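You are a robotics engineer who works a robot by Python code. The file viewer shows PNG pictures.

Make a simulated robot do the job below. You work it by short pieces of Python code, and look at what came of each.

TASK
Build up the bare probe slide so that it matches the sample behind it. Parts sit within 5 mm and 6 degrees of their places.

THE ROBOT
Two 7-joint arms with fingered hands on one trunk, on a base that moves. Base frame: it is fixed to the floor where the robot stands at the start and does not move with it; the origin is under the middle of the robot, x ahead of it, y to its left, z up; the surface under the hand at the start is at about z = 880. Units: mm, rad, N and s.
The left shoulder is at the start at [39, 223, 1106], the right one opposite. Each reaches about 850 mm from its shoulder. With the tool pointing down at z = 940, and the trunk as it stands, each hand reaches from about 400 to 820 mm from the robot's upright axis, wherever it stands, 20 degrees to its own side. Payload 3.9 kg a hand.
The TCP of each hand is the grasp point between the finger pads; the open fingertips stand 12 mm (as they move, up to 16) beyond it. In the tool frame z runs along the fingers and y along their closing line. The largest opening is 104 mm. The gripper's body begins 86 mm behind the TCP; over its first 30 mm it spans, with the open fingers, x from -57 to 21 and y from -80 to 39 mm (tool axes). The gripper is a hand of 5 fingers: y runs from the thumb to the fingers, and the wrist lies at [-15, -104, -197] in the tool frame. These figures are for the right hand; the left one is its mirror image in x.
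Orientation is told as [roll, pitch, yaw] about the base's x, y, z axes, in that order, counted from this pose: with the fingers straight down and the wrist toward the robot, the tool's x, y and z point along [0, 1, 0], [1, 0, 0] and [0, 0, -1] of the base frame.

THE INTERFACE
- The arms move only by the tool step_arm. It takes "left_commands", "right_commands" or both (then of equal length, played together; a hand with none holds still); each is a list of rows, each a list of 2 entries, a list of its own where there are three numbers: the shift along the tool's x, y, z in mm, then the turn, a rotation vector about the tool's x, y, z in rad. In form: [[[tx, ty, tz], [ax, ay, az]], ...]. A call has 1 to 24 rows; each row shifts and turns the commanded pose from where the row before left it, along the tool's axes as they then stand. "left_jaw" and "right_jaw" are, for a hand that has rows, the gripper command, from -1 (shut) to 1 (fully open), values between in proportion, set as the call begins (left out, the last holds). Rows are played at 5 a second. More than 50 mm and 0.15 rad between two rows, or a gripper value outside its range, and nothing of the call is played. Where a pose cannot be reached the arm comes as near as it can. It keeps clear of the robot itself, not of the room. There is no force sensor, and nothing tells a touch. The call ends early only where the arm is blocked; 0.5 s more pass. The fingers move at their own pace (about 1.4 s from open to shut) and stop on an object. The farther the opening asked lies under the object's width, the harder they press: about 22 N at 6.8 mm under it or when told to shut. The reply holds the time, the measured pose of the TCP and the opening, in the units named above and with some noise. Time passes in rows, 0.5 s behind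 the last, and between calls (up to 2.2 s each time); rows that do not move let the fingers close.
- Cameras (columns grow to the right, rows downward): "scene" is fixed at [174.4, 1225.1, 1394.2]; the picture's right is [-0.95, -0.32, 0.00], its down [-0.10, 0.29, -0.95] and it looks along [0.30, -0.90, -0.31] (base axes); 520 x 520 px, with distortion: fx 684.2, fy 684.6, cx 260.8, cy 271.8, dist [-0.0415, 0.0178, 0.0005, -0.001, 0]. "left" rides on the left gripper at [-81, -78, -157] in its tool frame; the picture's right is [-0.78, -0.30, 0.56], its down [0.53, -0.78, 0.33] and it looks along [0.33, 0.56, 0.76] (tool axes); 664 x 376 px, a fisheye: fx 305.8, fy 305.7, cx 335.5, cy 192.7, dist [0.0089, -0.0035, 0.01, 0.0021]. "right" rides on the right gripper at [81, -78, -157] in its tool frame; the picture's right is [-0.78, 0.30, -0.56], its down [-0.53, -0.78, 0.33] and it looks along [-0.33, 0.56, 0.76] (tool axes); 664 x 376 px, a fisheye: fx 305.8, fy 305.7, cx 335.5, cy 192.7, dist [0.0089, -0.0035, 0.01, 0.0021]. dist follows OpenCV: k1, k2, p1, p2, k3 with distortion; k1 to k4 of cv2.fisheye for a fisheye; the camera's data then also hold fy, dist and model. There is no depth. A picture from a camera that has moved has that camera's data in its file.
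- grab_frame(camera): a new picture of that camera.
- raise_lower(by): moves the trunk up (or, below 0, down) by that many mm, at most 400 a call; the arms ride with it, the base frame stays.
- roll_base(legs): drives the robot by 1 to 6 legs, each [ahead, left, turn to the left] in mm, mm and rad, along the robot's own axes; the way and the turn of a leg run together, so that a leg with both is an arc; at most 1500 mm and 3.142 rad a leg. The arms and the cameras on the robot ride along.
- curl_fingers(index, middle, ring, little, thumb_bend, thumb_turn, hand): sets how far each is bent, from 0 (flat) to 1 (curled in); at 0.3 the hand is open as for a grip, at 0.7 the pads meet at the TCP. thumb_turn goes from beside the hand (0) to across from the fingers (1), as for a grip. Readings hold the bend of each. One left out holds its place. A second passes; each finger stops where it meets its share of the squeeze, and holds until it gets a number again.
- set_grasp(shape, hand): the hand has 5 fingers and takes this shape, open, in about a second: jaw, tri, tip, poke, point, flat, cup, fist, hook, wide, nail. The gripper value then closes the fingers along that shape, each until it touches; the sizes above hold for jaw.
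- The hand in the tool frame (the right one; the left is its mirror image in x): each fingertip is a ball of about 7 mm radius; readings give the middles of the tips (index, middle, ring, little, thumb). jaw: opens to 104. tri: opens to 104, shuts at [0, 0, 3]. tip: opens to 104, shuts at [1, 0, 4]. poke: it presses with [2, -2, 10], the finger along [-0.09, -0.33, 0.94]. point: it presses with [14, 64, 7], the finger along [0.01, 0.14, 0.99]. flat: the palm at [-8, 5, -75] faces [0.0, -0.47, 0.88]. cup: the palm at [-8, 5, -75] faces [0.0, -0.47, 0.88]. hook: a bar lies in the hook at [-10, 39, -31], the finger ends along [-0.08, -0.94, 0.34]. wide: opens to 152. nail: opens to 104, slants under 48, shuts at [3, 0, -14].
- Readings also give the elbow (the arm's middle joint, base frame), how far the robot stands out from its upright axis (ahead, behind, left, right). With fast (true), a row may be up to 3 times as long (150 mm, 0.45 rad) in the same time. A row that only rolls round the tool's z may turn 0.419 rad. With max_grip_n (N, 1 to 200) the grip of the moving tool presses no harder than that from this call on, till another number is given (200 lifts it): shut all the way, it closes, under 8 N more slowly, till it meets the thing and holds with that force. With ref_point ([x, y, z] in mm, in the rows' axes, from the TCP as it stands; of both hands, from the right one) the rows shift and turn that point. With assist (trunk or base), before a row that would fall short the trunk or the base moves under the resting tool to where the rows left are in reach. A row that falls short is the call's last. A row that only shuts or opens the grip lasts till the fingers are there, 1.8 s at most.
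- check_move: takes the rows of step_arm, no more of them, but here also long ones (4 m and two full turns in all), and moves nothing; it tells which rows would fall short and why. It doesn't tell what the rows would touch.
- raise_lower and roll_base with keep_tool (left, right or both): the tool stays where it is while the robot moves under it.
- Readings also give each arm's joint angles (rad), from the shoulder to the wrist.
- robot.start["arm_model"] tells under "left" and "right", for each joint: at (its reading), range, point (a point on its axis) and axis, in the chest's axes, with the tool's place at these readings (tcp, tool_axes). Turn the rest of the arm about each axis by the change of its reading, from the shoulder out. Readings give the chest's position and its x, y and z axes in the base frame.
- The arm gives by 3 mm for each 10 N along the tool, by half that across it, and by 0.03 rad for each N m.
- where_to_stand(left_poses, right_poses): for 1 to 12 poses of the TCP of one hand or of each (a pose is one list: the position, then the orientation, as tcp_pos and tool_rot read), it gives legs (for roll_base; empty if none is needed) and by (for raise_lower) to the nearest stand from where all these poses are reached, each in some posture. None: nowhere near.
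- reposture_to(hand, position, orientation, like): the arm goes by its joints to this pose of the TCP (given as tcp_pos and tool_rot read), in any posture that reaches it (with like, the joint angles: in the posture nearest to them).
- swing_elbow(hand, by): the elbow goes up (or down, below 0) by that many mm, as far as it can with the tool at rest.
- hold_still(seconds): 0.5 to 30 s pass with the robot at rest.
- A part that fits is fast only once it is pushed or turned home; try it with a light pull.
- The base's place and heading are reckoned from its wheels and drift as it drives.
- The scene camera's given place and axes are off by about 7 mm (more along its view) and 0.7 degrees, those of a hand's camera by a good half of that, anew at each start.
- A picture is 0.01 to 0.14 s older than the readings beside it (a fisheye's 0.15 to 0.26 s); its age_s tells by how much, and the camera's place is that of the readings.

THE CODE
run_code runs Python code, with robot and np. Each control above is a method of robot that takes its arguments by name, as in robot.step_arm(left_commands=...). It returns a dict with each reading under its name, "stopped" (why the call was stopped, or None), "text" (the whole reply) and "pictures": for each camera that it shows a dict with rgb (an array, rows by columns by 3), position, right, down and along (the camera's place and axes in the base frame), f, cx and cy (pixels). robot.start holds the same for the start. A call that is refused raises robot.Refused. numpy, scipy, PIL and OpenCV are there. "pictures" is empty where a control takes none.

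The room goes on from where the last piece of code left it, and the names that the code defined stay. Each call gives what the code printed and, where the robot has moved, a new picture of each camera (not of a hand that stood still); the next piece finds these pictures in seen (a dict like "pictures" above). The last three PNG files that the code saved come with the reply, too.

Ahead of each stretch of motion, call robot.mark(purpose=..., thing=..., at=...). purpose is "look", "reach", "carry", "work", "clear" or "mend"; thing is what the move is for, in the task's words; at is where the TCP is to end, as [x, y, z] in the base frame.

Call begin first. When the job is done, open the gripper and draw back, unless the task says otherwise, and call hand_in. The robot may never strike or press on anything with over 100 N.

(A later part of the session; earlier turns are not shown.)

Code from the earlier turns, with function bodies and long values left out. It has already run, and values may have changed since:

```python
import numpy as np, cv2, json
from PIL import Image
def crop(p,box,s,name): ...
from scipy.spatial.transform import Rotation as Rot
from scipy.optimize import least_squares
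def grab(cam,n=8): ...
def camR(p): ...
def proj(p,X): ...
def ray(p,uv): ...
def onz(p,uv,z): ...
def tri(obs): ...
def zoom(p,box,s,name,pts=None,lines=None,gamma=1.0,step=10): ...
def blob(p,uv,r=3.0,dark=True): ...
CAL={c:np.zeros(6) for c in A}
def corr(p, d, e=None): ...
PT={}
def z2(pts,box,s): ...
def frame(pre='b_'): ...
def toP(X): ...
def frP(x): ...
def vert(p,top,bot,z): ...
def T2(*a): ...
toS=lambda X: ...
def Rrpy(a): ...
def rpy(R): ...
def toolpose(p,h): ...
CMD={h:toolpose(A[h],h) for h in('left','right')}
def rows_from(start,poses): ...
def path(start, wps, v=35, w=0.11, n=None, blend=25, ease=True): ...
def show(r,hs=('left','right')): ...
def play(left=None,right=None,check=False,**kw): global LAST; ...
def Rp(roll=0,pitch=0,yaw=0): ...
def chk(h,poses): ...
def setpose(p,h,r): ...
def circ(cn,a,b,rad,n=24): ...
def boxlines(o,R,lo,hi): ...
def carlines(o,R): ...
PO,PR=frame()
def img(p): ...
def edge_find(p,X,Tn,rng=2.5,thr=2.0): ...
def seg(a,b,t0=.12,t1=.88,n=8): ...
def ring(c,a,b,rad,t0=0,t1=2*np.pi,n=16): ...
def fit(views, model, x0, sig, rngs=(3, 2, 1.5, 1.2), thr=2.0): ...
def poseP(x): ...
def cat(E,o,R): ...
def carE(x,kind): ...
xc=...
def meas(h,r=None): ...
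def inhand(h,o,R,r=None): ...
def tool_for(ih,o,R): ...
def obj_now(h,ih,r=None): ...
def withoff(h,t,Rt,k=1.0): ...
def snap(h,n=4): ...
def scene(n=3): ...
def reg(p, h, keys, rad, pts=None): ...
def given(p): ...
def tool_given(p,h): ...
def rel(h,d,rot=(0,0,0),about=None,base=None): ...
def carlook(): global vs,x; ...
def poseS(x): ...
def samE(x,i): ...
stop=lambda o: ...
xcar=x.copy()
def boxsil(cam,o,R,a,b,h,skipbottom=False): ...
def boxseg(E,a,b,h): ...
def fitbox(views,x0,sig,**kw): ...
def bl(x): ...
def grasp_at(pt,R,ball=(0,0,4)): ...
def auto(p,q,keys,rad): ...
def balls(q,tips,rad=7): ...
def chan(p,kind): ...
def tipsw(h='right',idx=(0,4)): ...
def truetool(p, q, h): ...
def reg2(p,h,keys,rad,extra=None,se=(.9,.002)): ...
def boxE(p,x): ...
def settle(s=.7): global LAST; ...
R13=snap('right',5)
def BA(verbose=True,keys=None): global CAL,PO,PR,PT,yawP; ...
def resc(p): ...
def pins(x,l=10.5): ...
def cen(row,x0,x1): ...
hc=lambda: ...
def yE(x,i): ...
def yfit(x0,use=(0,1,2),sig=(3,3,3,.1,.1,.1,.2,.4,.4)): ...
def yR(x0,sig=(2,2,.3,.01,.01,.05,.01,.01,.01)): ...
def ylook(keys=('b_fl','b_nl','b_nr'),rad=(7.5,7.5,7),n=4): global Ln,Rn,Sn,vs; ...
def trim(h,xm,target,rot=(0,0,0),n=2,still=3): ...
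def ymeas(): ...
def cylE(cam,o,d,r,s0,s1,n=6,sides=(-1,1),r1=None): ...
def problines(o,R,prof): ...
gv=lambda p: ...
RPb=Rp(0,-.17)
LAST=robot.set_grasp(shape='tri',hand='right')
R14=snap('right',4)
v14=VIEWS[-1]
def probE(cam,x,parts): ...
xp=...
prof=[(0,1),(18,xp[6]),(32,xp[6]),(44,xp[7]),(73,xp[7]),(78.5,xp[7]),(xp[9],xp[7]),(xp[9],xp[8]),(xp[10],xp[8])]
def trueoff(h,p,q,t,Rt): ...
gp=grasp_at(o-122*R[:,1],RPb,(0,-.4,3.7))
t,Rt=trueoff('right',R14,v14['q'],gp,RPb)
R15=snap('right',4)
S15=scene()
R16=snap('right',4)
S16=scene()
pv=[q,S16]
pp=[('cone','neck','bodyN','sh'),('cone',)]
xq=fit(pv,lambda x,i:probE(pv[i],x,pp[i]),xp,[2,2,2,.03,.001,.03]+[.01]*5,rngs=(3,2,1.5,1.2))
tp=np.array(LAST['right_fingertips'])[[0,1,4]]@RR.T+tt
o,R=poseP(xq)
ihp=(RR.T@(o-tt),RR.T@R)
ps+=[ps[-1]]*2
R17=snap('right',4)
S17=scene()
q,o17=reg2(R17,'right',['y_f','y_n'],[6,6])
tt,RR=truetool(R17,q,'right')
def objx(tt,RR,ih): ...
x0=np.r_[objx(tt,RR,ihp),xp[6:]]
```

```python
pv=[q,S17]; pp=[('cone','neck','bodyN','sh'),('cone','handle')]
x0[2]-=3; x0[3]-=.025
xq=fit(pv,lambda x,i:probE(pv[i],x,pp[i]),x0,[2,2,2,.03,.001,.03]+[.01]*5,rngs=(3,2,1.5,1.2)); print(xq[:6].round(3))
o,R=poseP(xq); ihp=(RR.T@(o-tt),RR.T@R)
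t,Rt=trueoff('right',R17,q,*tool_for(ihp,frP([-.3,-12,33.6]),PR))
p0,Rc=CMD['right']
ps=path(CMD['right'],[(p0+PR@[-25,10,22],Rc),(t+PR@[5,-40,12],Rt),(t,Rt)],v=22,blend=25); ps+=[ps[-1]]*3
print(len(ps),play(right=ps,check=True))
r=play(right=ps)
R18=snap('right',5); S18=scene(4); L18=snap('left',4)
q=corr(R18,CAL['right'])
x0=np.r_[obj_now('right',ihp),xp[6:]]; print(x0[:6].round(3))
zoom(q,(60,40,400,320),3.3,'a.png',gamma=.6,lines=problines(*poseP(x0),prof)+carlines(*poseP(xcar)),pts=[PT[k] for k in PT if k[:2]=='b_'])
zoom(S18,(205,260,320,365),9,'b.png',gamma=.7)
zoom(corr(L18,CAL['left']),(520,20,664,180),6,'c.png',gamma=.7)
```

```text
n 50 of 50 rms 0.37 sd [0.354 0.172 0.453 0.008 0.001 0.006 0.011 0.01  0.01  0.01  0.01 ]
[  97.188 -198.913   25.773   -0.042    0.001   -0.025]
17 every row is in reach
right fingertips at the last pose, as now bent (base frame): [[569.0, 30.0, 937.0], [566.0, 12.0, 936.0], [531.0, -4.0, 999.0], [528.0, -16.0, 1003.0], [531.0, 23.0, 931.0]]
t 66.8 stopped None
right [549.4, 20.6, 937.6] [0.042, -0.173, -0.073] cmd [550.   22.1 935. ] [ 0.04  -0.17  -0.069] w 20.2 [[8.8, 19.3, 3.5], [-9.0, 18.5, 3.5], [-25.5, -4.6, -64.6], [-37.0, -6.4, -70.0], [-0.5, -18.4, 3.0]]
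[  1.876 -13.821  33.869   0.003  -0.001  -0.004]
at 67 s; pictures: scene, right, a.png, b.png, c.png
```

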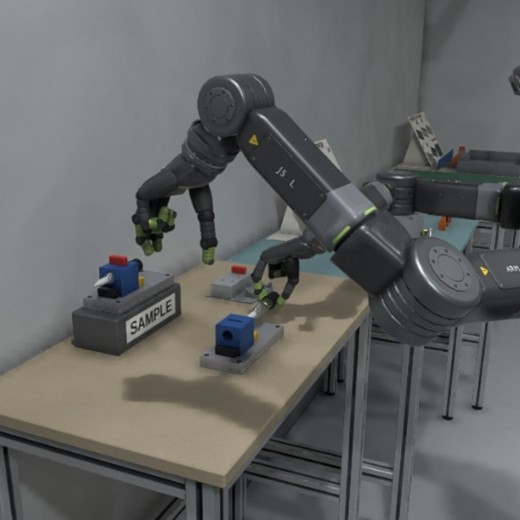

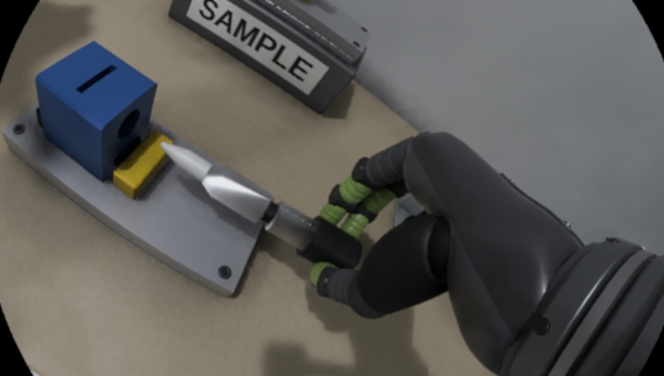

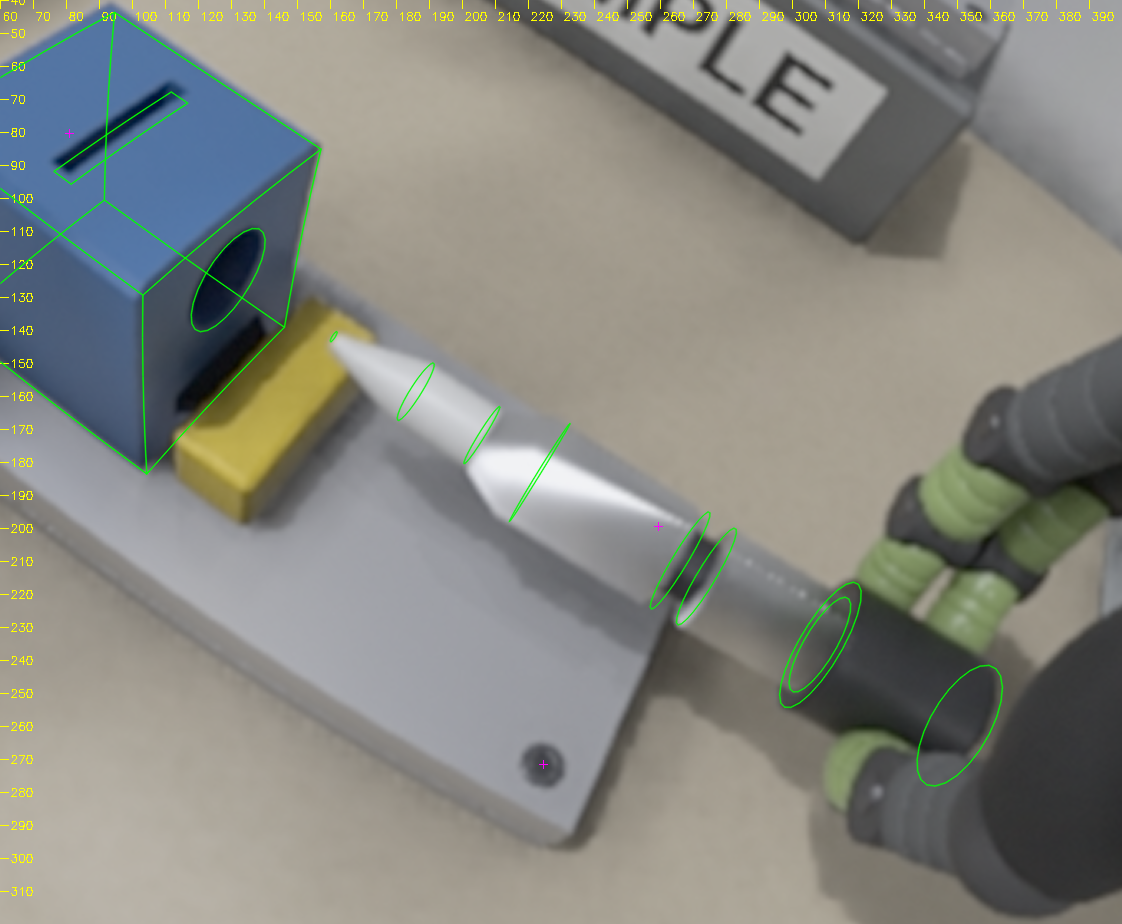

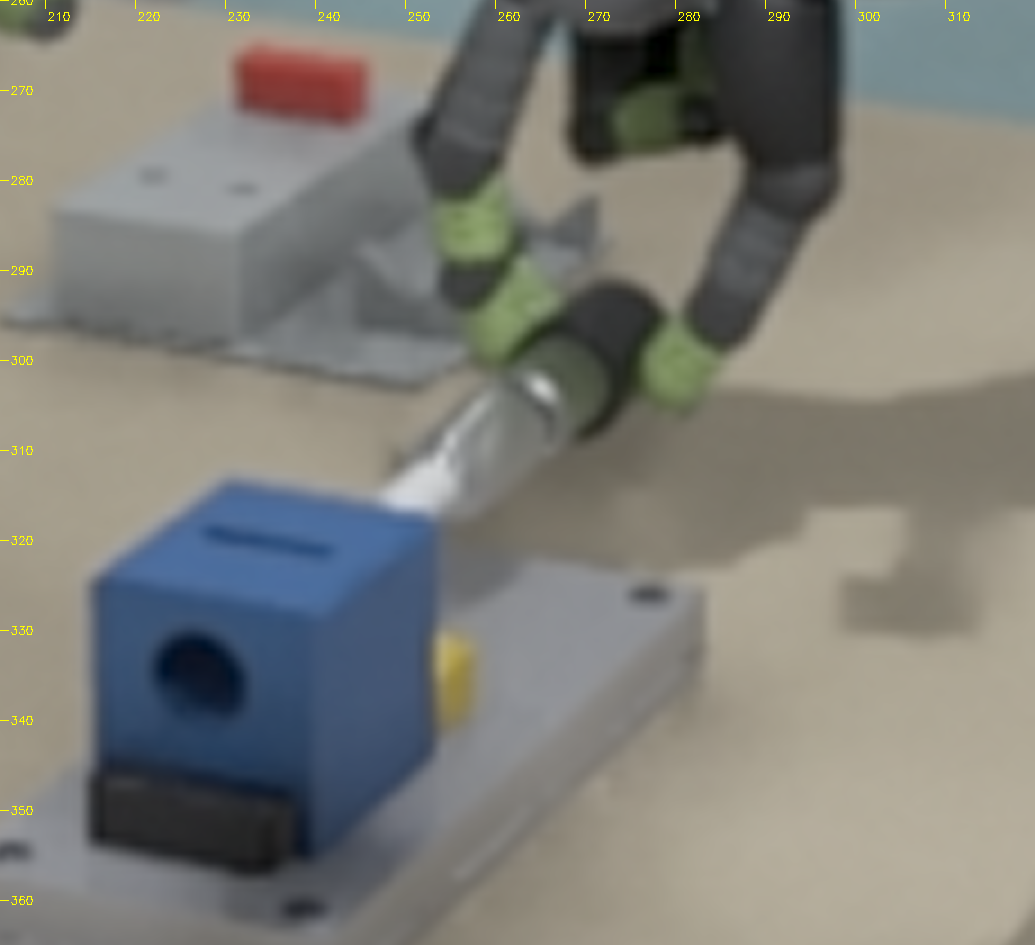

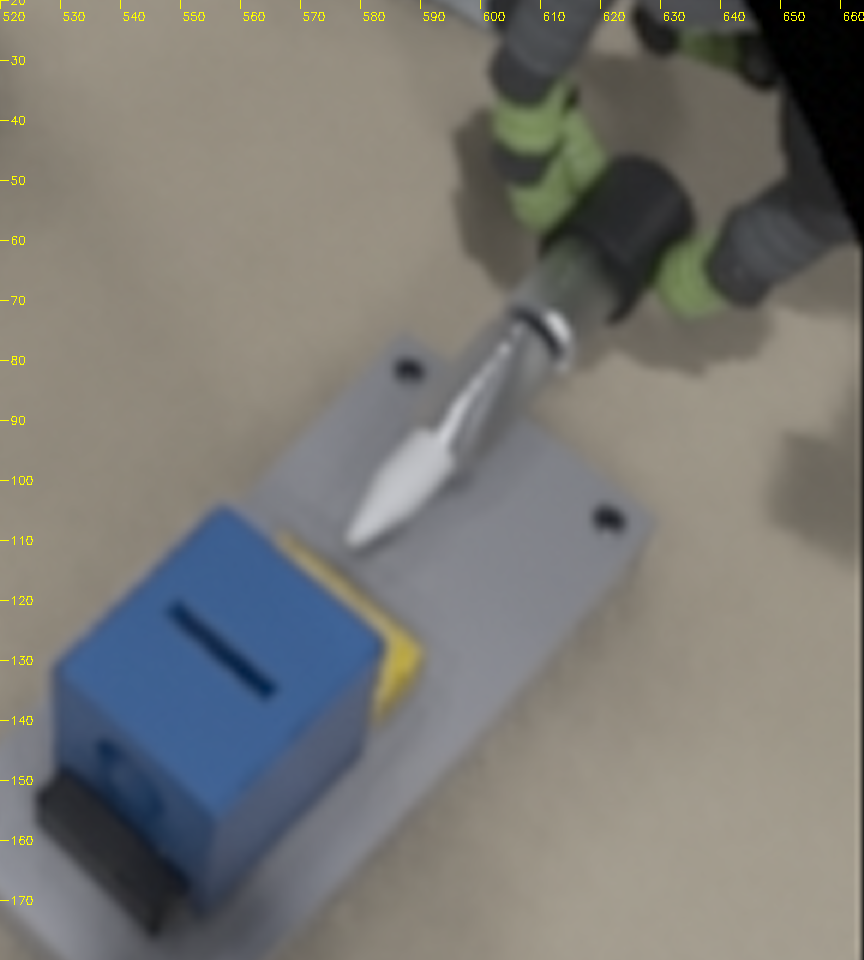

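```python
qr,o18=reg2(R18,'right',['b_nl','b_nr','s_nr'],[7,8,5]); ql,ol=reg2(L18,'left',['b_nl','b_fl','b_nr','b_fr'],[3.5]*4)
def carE2(x,kind):
    w,l,h,br,bz,sl,sw=x[6:13]
    slot=[seg((-sl,-sw,h),(sl,-sw,h)),seg((-sl,sw,h),(sl,sw,h)),seg((sl,-sw,h),(sl,sw,h),.4,.6,2),seg((-sl,-sw,h),(-sl,sw,h),.4,.6,2)]
    if kind=='Rr': return slot+[seg((w,-l,h),(w,l,h)),seg((w,l,h),(-w,l,h)),seg((w,-l,h),(w,-l,0),.1,.55,4),seg((-w,-l,0),(-w,l,0)),seg((-w,l,0),(-w,l,h),.55,.9,4),ring((0,-l,bz),(1,0,0),(0,0,1),br)]
    if kind=='Rt': return slot+[seg((w,-l,h),(w,l,h)),seg((w,l,h),(-w,l,h)),seg((w,-l,h),(-w,-l,h)),seg((-w,-l,0),(-w,l,0),.1,.8)]
    if kind=='L': return slot[:2]+[seg((w,-l,h),(w,l,h)),seg((w,-l,h),(-w,-l,h)),seg((-w,-l,0),(-w,l,0),.2,.9),seg((w,l,0),(w,l,h),.4,.9,4)]
    if kind=='S': return [seg((w,l,h),(w,l,0),.1,.6,5),seg((-w,-l,0),(-w,l,0)),ring((0,l,bz),(1,0,0),(0,0,1),br),seg((w,l,h),(w,-l,h),.1,.9,5)]
cv=[qr,gv(R13),ql,S18]; ck=['Rr','Rt','L','S']
xcar=fit(cv,lambda x,i:cat(carE2(x,ck[i]),*poseP(x)),np.r_[0,36,0,0,0,0,xc[6:]],[2,2,.15,.004,.004,.03]+[.5]*7,rngs=(2.5,2,1.5,1.2)); print('car',xcar.round(3))
pv=[qr,ql,S18]; pp=[('cone','neck','body','sh','handle'),('cone','neck','end'),('body','end')]
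xq=fit(pv,lambda x,i:probE(pv[i],x,pp[i]),x0,[2,2,2,.03,.001,.03]+[.01]*5,rngs=(2.5,2,1.5,1.2)); print('probe',xq[:6].round(3))
zoom(qr,(20,30,380,300),3.1,'a.png',gamma=.6,lines=problines(*poseP(xq),prof)+carlines(*poseP(xcar)))
zoom(S18,(205,275,300,365),11,'b.png',gamma=.7,lines=problines(*poseP(xq),prof)[2:]+carlines(*poseP(xcar))[:6])
zoom(ql,(520,30,650,180),7,'c.png',gamma=.7,lines=problines(*poseP(xq),prof)+carlines(*poseP(xcar))[:7])
```

```text
right reg [[-0.2, -0.4], [0.1, 0.2], [-0.7, 0.5]] -> [[0.0, -0.2], [0.1, 0.1], [-0.3, 0.0]] [-0.605  0.223 -0.372  0.002  0.004 -0.   ]
left reg [[0.0, 0.2], [0.1, 0.1], [0.2, 0.2], [0.1, 0.1]] -> [[-0.0, 0.0], [0.0, -0.0], [0.0, 0.0], [-0.0, -0.0]] [ 0.092 -0.121  0.131 -0.    -0.    -0.   ]
n 193 of 198 rms 0.36 sd [0.109 0.139 0.132 0.003 0.003 0.003 0.064 0.058 0.156 0.083 0.191 0.11  0.061]
car [-1.219 37.028  0.005 -0.001  0.016 -0.012 23.026 28.104 51.267  9.775 34.121 14.296  2.156]
n 89 of 101 rms 0.38 sd [0.214 0.215 0.313 0.004 0.001 0.003 0.01  0.01  0.01  0.01  0.01 ]
probe [  0.828 -13.811  34.355   0.023  -0.001   0.017]
at 67 s; pictures: a.png, b.png, c.png
```

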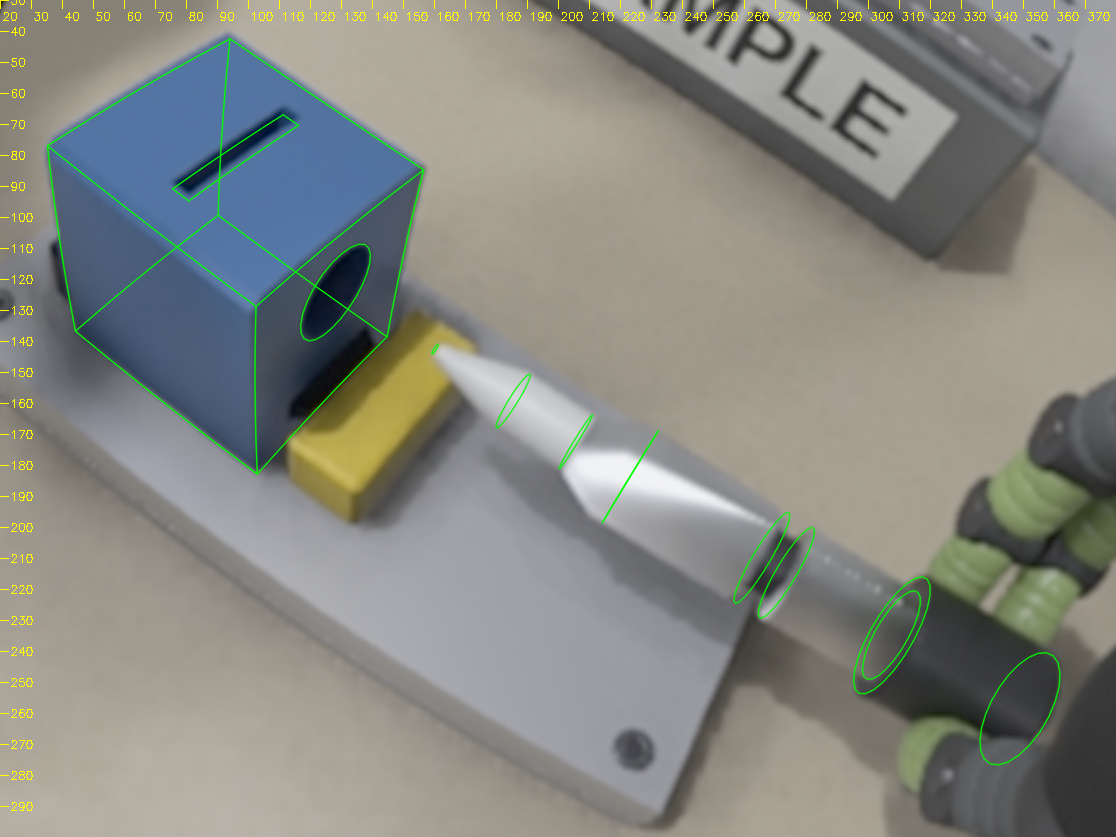

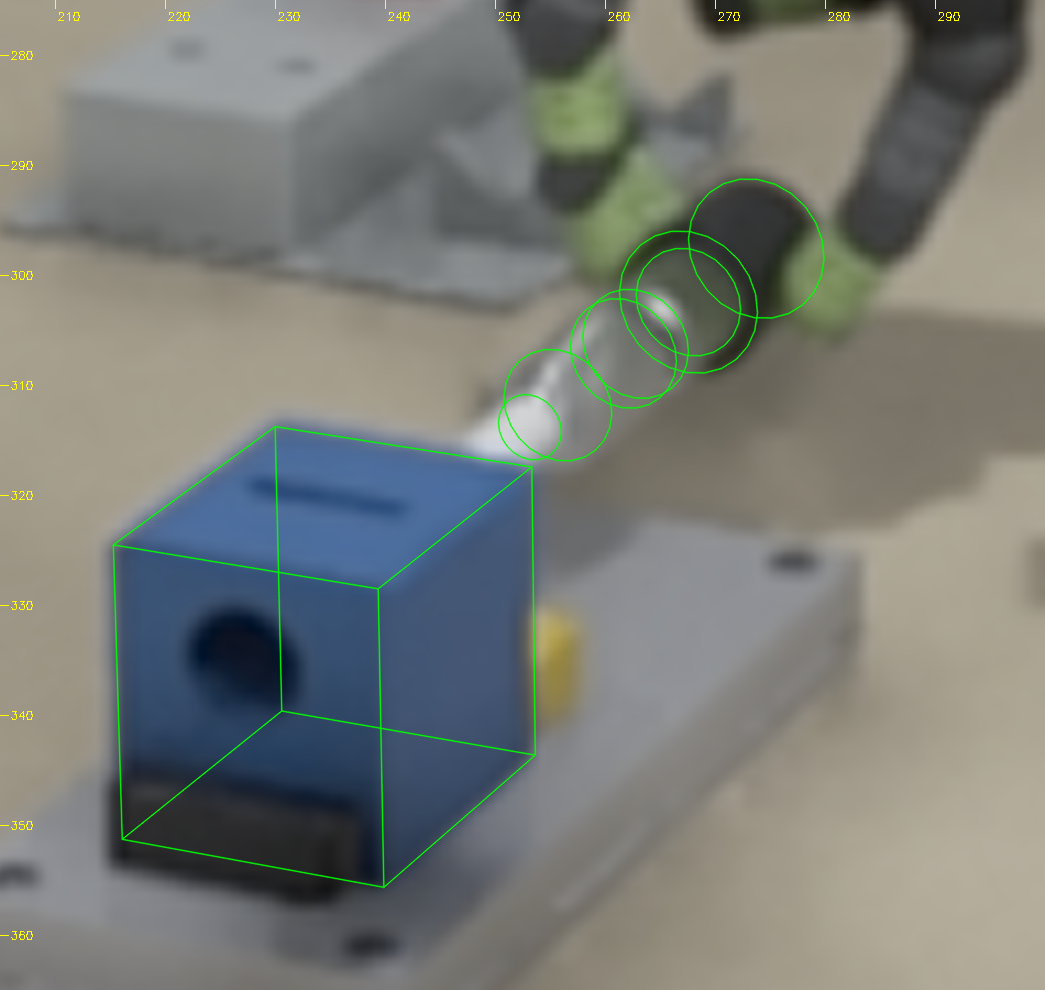

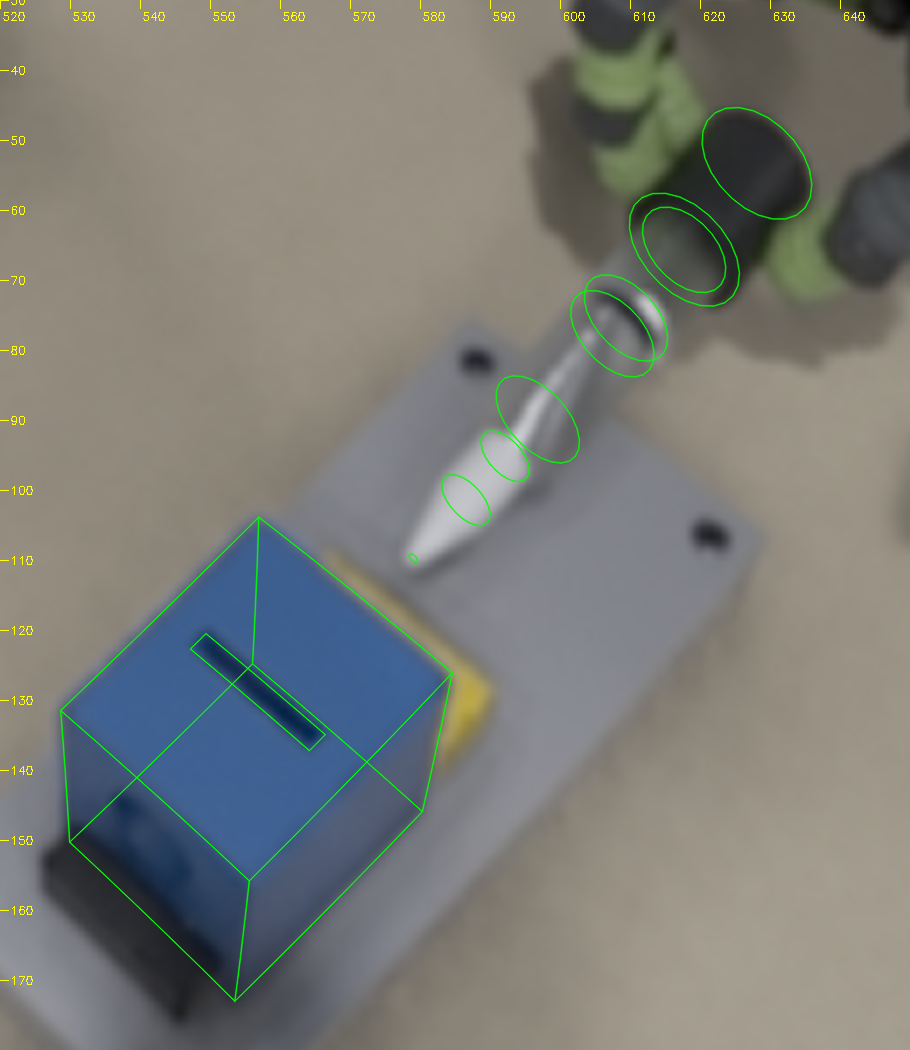

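```python
def joint(Rv,others,x0,parts,keys,rad,hand_prior,carkind='Rr',sig_h=.5):
    q0=corr(Rv,CAL['right']); X=np.array([PT[k] for k in keys]); U=np.array([blob(Rv,u,r_) for u,r_ in zip(proj(q0,X),rad)])
    z=np.r_[np.zeros(6),x0[:6]]; full=lambda z:np.r_[z[6:12],xp[6:]]
    Xc,Tc=cat(carE2(xcar,carkind),*poseP(xcar))
    for rg in(2.5,2,1.5,1.2):
        V=[corr(Rv,CAL['right'],z[:6])]+others
        M=[edge_find(v,*probE(v,full(z),pt),rng=rg) for v,pt in zip(V,parts)]; Mc=edge_find(V[0],Xc,Tc,rng=rg)
        def f(z):
            V=[corr(Rv,CAL['right'],z[:6])]+others; tt,RR=truetool(Rv,V[0],'right'); o,R=poseP(full(z))
            return np.concatenate([((proj(V[0],X)-U)/.15).ravel(),z[:6]/np.array([.9]*3+[.0015]*3),(RR.T@(o-122*R[:,1]-tt)-hand_prior)/sig_h,[z[10]/.001],(((proj(V[0],Xc)-Mc[0])*Mc[1]).sum(1)/1.0)[Mc[2]]]+[(((proj(v,probE(v,full(z),pt)[0])-m[0])*m[1]).sum(1)/.6)[m[2]] for v,pt,m in zip(V,parts,M)])
        z=least_squares(f,z,loss='soft_l1',x_scale=([1]*3+[.003]*3)*2).x
    q=corr(Rv,CAL['right'],z[:6]); tt,RR=truetool(Rv,q,'right'); o,R=poseP(full(z))
    print('e',z[:6].round(3),'probe',z[6:].round(3),'handle in hand',(RR.T@(o-122*R[:,1]-tt)).round(2),'handle',toP(o-122*R[:,1]).round(2))
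    return q,full(z)
q16,_=reg2(R16,'right',['y_f','y_n'],[6.5,6.5]); tt,RR=truetool(R16,q16,'right'); o,R=poseP(xp); HP=RR.T@(o-122*R[:,1]-tt); print(HP)
qr,xq=joint(R18,[ql,S18],xq,pp,['b_nl','b_nr'],[7,8],HP)
```

```text
right reg [[-0.4, 1.7], [-0.4, 1.8]] -> [[0.0, 0.0], [-0.0, 0.0]] [ 0.239 -1.039 -0.074  0.001  0.     0.   ]
[-0.50446406 -0.9595437   3.78212444]
e [-0.283  0.006  0.303  0.     0.    -0.001] probe [  0.891 -13.849  34.051   0.022   0.      0.019] handle in hand [-0.37 -1.44  3.65] handle [   3.21 -135.8    31.31]
at 67 s; pictures: none, as the robot has not moved
```

```python
tt,RR=truetool(R18,qr,'right'); o,R=poseP(xq); ihp=(RR.T@(o-tt),RR.T@R)
RA=PR@Rot.from_rotvec([0,0,-.004]).as_matrix()
def ptgt(Y): return trueoff('right',R18,qr,*tool_for(ihp,frP([-.67+.004*(Y-37),Y,34.1]),RA))
robot.mark(purpose='work',thing='probe into the bore',at=tool_for(ihp,frP([-.4,112,34.1]),RA)[0].tolist())
ps=path(CMD['right'],[ptgt(2),ptgt(42)],v=9,blend=5); ps+=[ps[-1]]*3
r=play(right=ps)
def plook(pp,keys=('b_nl','b_nr'),rad=(7,8)):
    global Rn,Sn,Ln,qr,ql,xq
    Rn=snap('right',4); Sn=scene(3); Ln=snap('left',3); ql,ol=reg2(Ln,'left',['b_nl','b_fl'],[3.5]*2,se=(.4,.001))
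    x0=np.r_[obj_now('right',ihp),xp[6:]]; print('by reading',x0[:6].round(3))
    qr,xq=joint(Rn,[ql,Sn],x0,pp,list(keys),list(rad),HP)
    zoom(qr,(90,60,400,300),3.6,'a.png',gamma=.6,lines=problines(*poseP(xq),prof)[2:]+carlines(*poseP(xcar)))
    zoom(Sn,(195,285,290,370),11,'b.png',gamma=.7,lines=problines(*poseP(xq),prof)[6:])
plook([('bodyN','sh','handle'),('end',),('end',)])
```

```text
t 69.3 stopped None
right [549.1, 79.8, 939.8] [0.017, -0.167, -0.084] cmd [550.4  78.1 937.8] [ 0.018 -0.169 -0.088] w 20.2 [[8.8, 19.3, 3.5], [-9.0, 18.5, 3.5], [-25.5, -4.6, -64.6], [-37.0, -6.4, -70.0], [-0.5, -18.4, 3.0]]
left reg [[0.2, 0.5], [0.3, 0.4]] -> [[-0.0, 0.1], [0.1, -0.0]] [-0.128 -0.254  0.077  0.    -0.    -0.   ]
by reading [-2.814 44.958 33.633 -0.002  0.006  0.003]
e [ 2.202  0.86   0.472  0.001  0.    -0.001] probe [-4.595 42.659 35.922  0.011  0.     0.022] handle in hand [-0.29 -1.14  3.57] handle [ -1.89 -79.3   34.6 ]
at 69 s; pictures: scene, right, a.png, b.png
```

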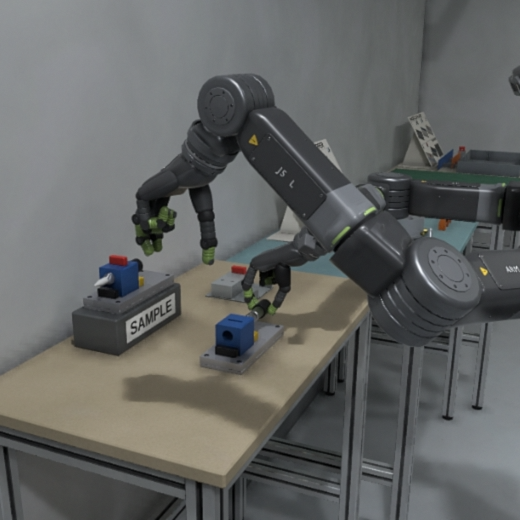

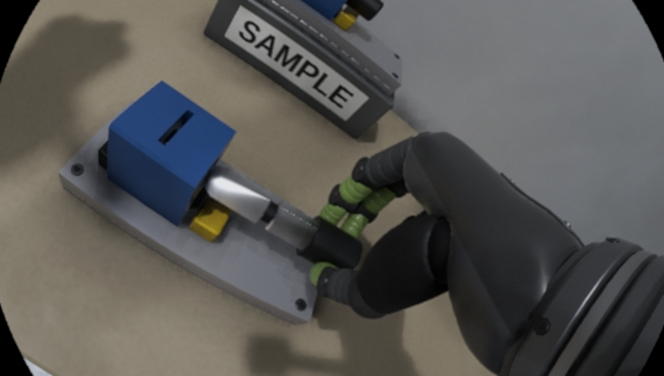

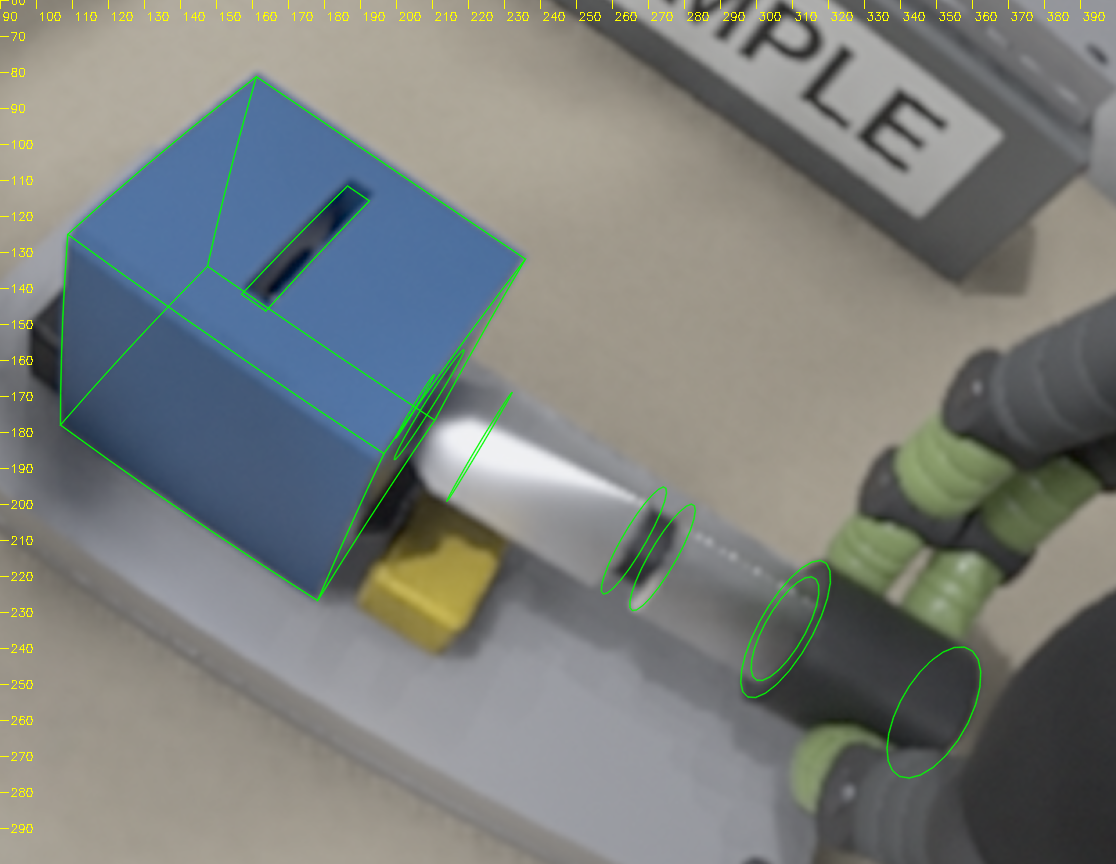

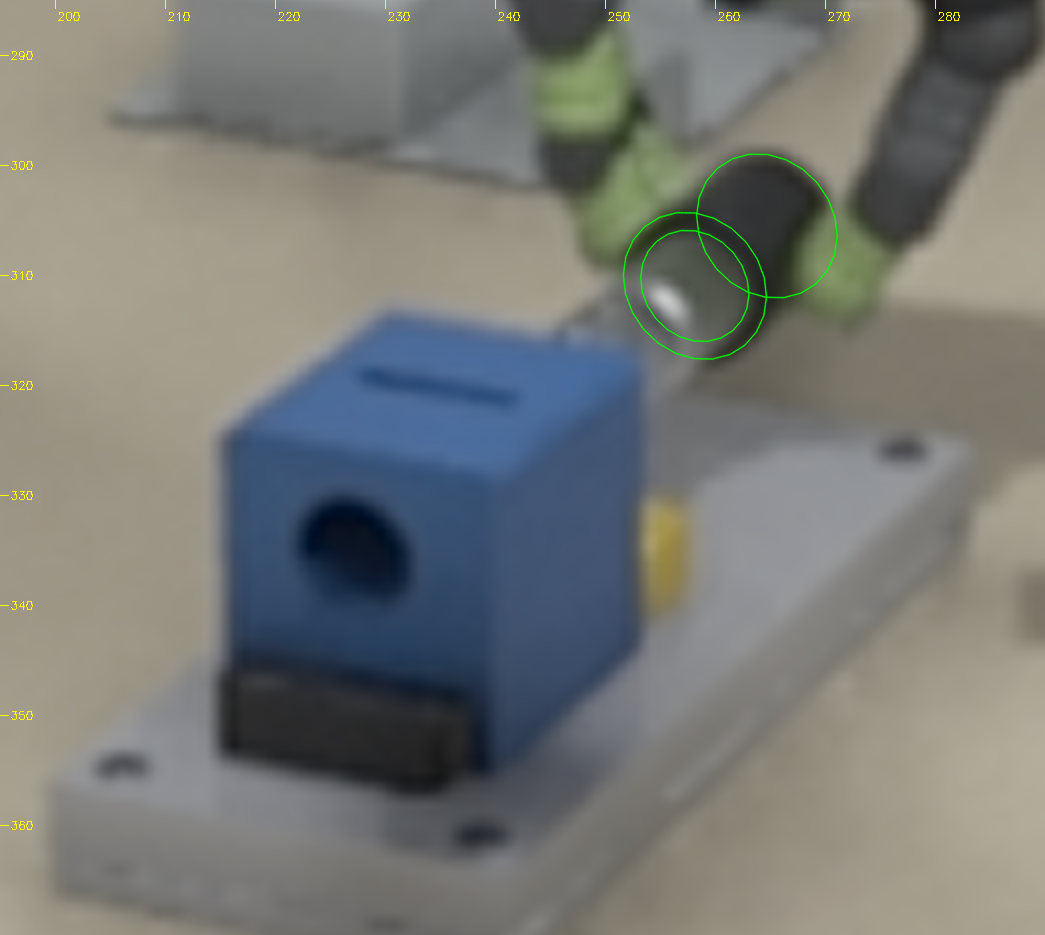

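```python
tt,RR=truetool(Rn,qr,'right'); xh=np.r_[objx(tt,RR,ihp),xp[6:]]; o,R=poseP(xh)
print(xh[:6].round(3),'s=44',toP(o-44*R[:,1]).round(2),'handle',toP(o-122*R[:,1]).round(2))
a=img(R18)[180:280,220:365]; b=img(Rn)[180:280,220:365]
Image.fromarray(cv2.resize(np.concatenate([a,b],0).clip(0,255).astype(np.uint8),None,fx=5,fy=5,interpolation=cv2.INTER_CUBIC)).save('b.png')
zoom(qr,(170,130,330,260),7,'a.png',gamma=.6,lines=problines(*poseP(xh),prof)[2:]+carlines(*poseP(xcar))[7:])
```

```text
[-2.663 42.615 34.198 -0.002  0.006  0.004] s=44 [-2.49 -1.38 34.3 ] handle [ -2.18 -79.38  34.48]
at 69 s; pictures: b.png, a.png
```

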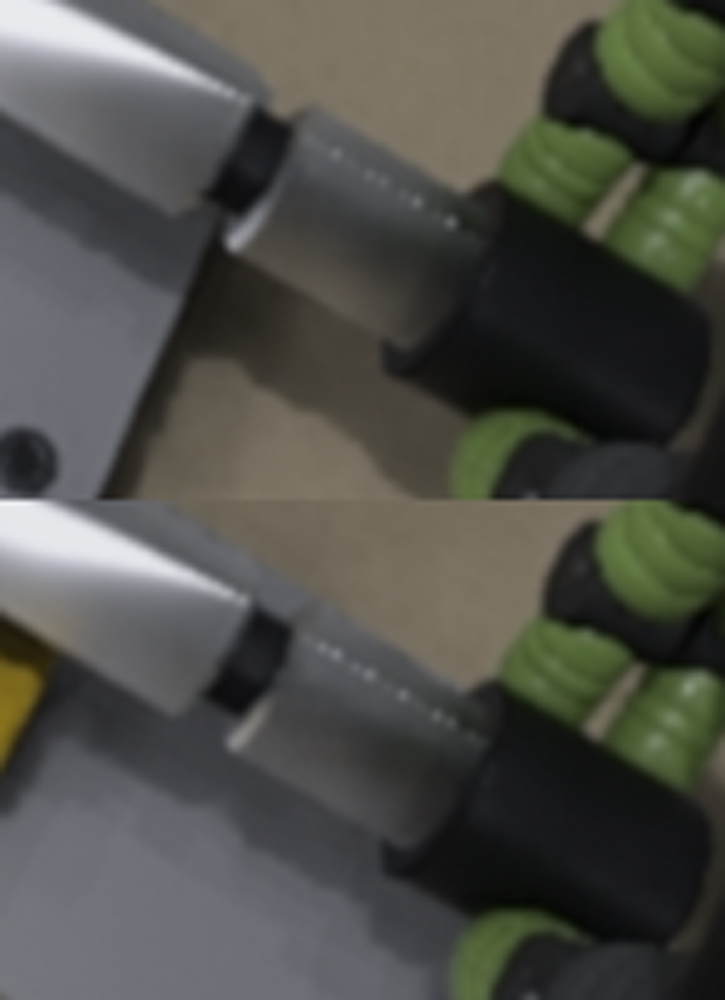

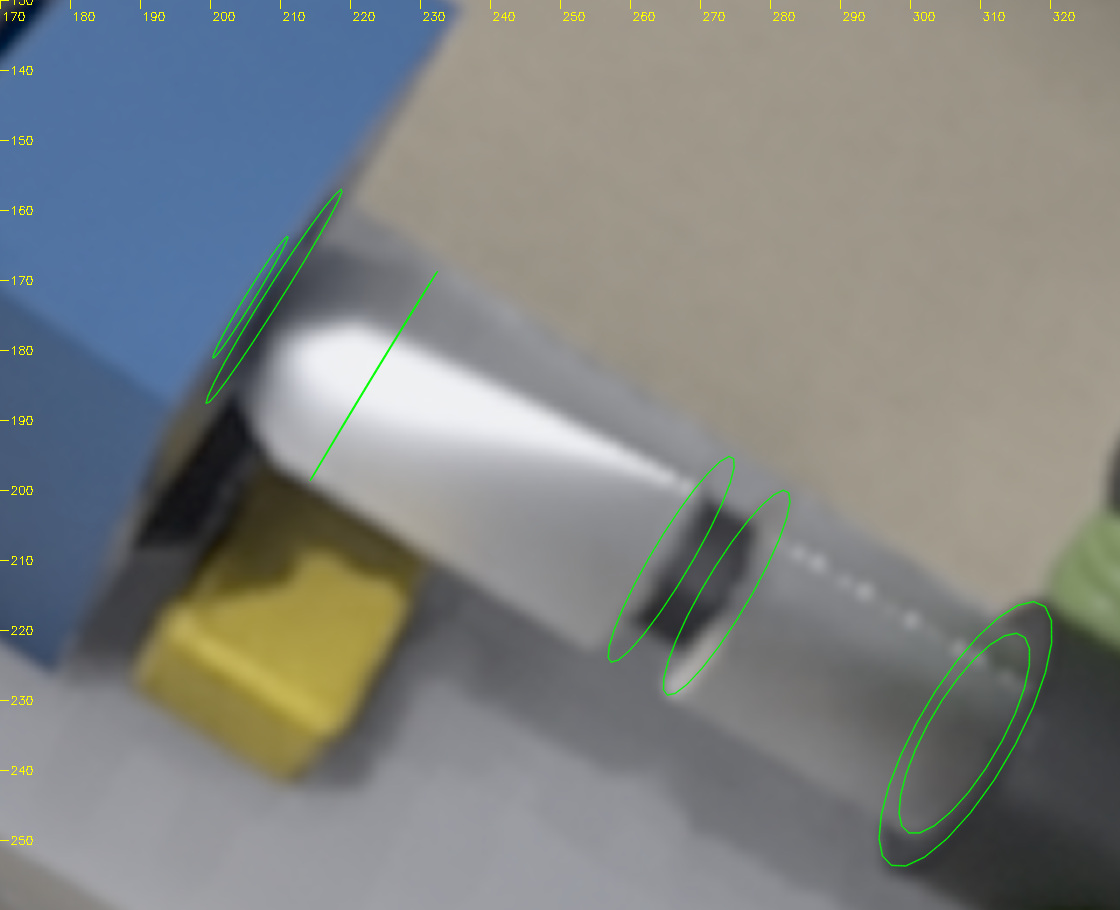

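```python
a=rel('right',[1.6,1,-.15],[.002,0,-.006],about=o-44*R[:,1])
ps=[a]+[rel('right',[.004*d,d,0],base=a) for d in(2,5,8,11,14.5,19,24,29,34,38,41,42)]; ps+=[ps[-1]]*2
r=play(right=ps)
def plook2(keys=('b_nl','b_fl'),rad=(7,7)):
    global Rn,Sn,Ln,qr,ql,xh,tt,RR
    Rn=snap('right',4); Sn=scene(3); Ln=snap('left',3); ql,ol=reg2(Ln,'left',['b_nl','b_fl'],[3.5]*2,se=(.4,.001))
    qr,_=reg2(Rn,'right',list(keys),list(rad),se=(1.2,.001))
    tt,RR=truetool(Rn,qr,'right'); xh=np.r_[objx(tt,RR,ihp),xp[6:]]; o,R=poseP(xh); print('hand says',xh[:6].round(3),'handle',toP(o-122*R[:,1]).round(2))
    zoom(qr,(110,80,400,330),3.8,'a.png',gamma=.6,lines=problines(*poseP(xh),prof)+carlines(*poseP(xcar))[:7])
    zoom(Sn,(195,285,290,370),11,'b.png',gamma=.7,lines=problines(*poseP(xh),prof)[:2])
plook2(keys=('b_nl',),rad=(7,))
```

```text
t 72.4 stopped None
right [555.2, 121.8, 939.9] [0.015, -0.177, -0.092] cmd [555.5 120.8 937.5] [ 0.02  -0.169 -0.095] w 21.1 [[9.0, 18.0, 4.3], [-8.2, 18.9, 4.9], [-24.3, -4.2, -65.3], [-37.0, -6.4, -70.0], [-0.7, -19.2, 3.2]]
left reg [[0.3, 0.4], [0.3, 0.4]] -> [[-0.0, 0.0], [0.1, 0.0]] [-0.151 -0.214  0.076  0.    -0.    -0.   ]
right reg [[-2.5, -1.0]] -> [[-0.0, -0.0]] [ 1.268  0.602  0.804 -0.     0.    -0.   ]
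hand says [ 1.068 85.722 33.416 -0.004 -0.004 -0.005] handle [  0.42 -36.28  33.87]
at 72 s; pictures: scene, right, a.png, b.png
```

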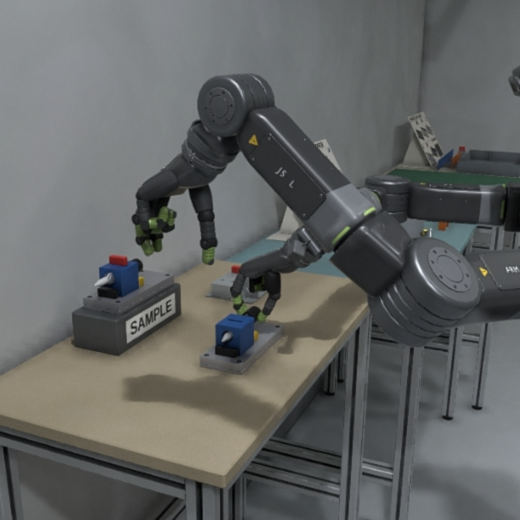

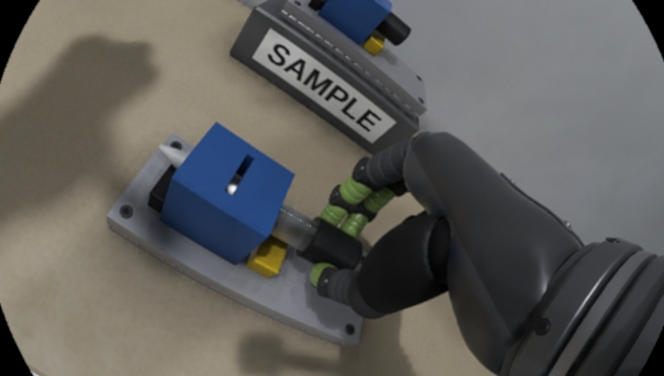

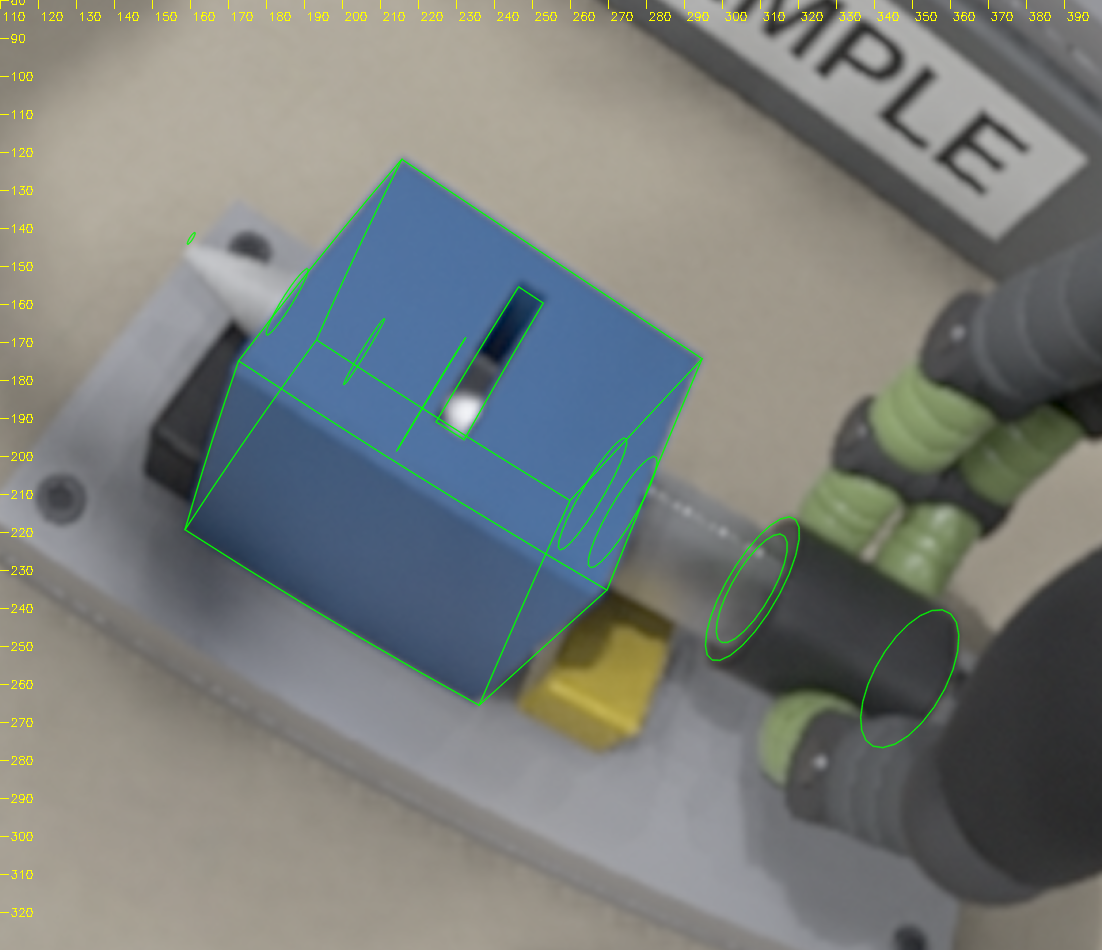

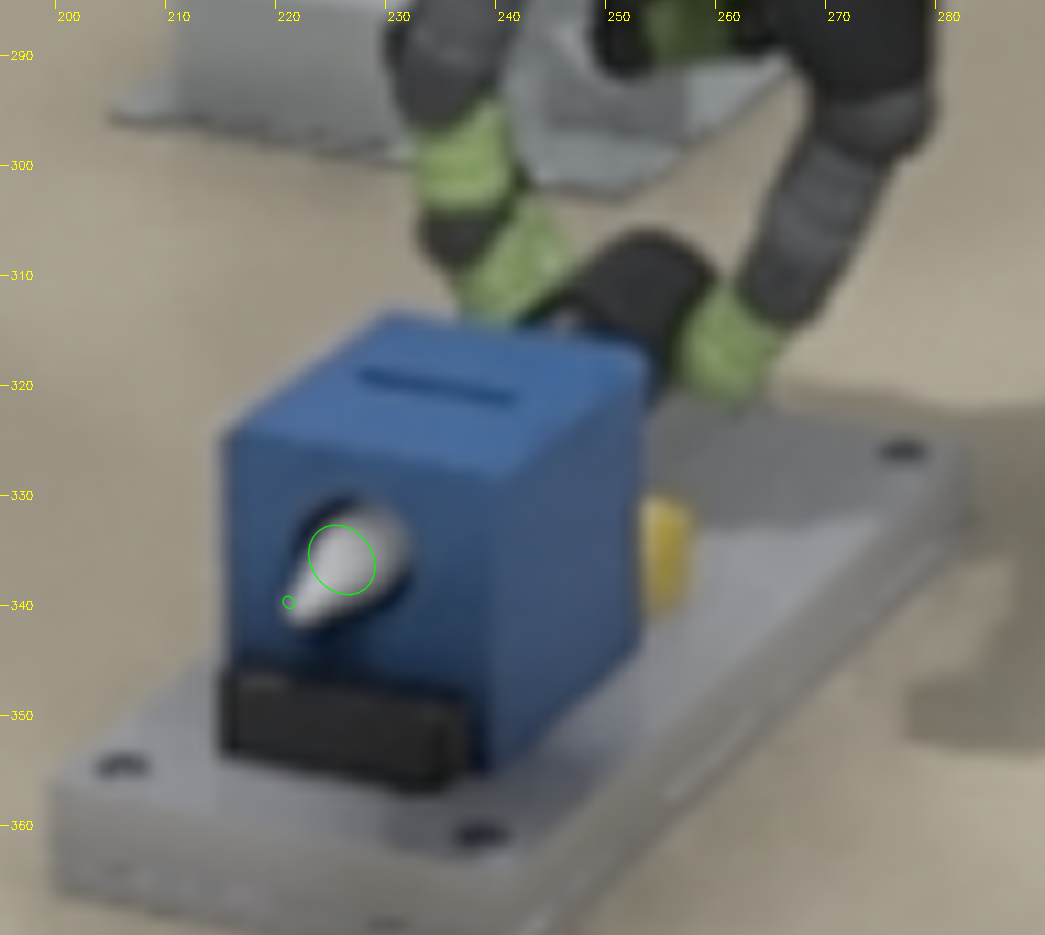

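```python
o,R=poseP(xh)
a=rel('right',[-.9,1.5,-.1],[.008,0,0],about=o-122*R[:,1])
ps=[a]+[rel('right',[0,d,0],base=a) for d in(3.5,8,13,17.5,21,23.5,25.5,26.7)]; ps+=[ps[-1]]*3
r=play(right=ps)
plook2(keys=('b_nl',),rad=(7,))
zoom(ql,(500,60,650,200),7,'c.png',gamma=.7)
```

```text
t 74.9 stopped None
right [556.7, 149.0, 939.3] [0.023, -0.171, -0.094] cmd [557.  149.  937.4] [ 0.028 -0.169 -0.096] w 21.1 [[7.9, 18.0, 3.6], [-8.2, 18.9, 4.9], [-24.3, -4.2, -65.3], [-37.0, -6.4, -70.0], [0.0, -18.0, 2.7]]
left reg [[0.2, 0.4], [0.2, 0.5]] -> [[-0.0, 0.0], [0.1, 0.1]] [-0.104 -0.261  0.04   0.001 -0.    -0.   ]
right reg [[-2.7, -0.9]] -> [[-0.0, -0.0]] [ 1.542  0.514  0.579 -0.     0.    -0.   ]
hand says [  0.232 112.884  34.115   0.004   0.002  -0.006] handle [-0.49 -9.11 33.61]
at 75 s; pictures: scene, right, a.png, b.png, c.png
```

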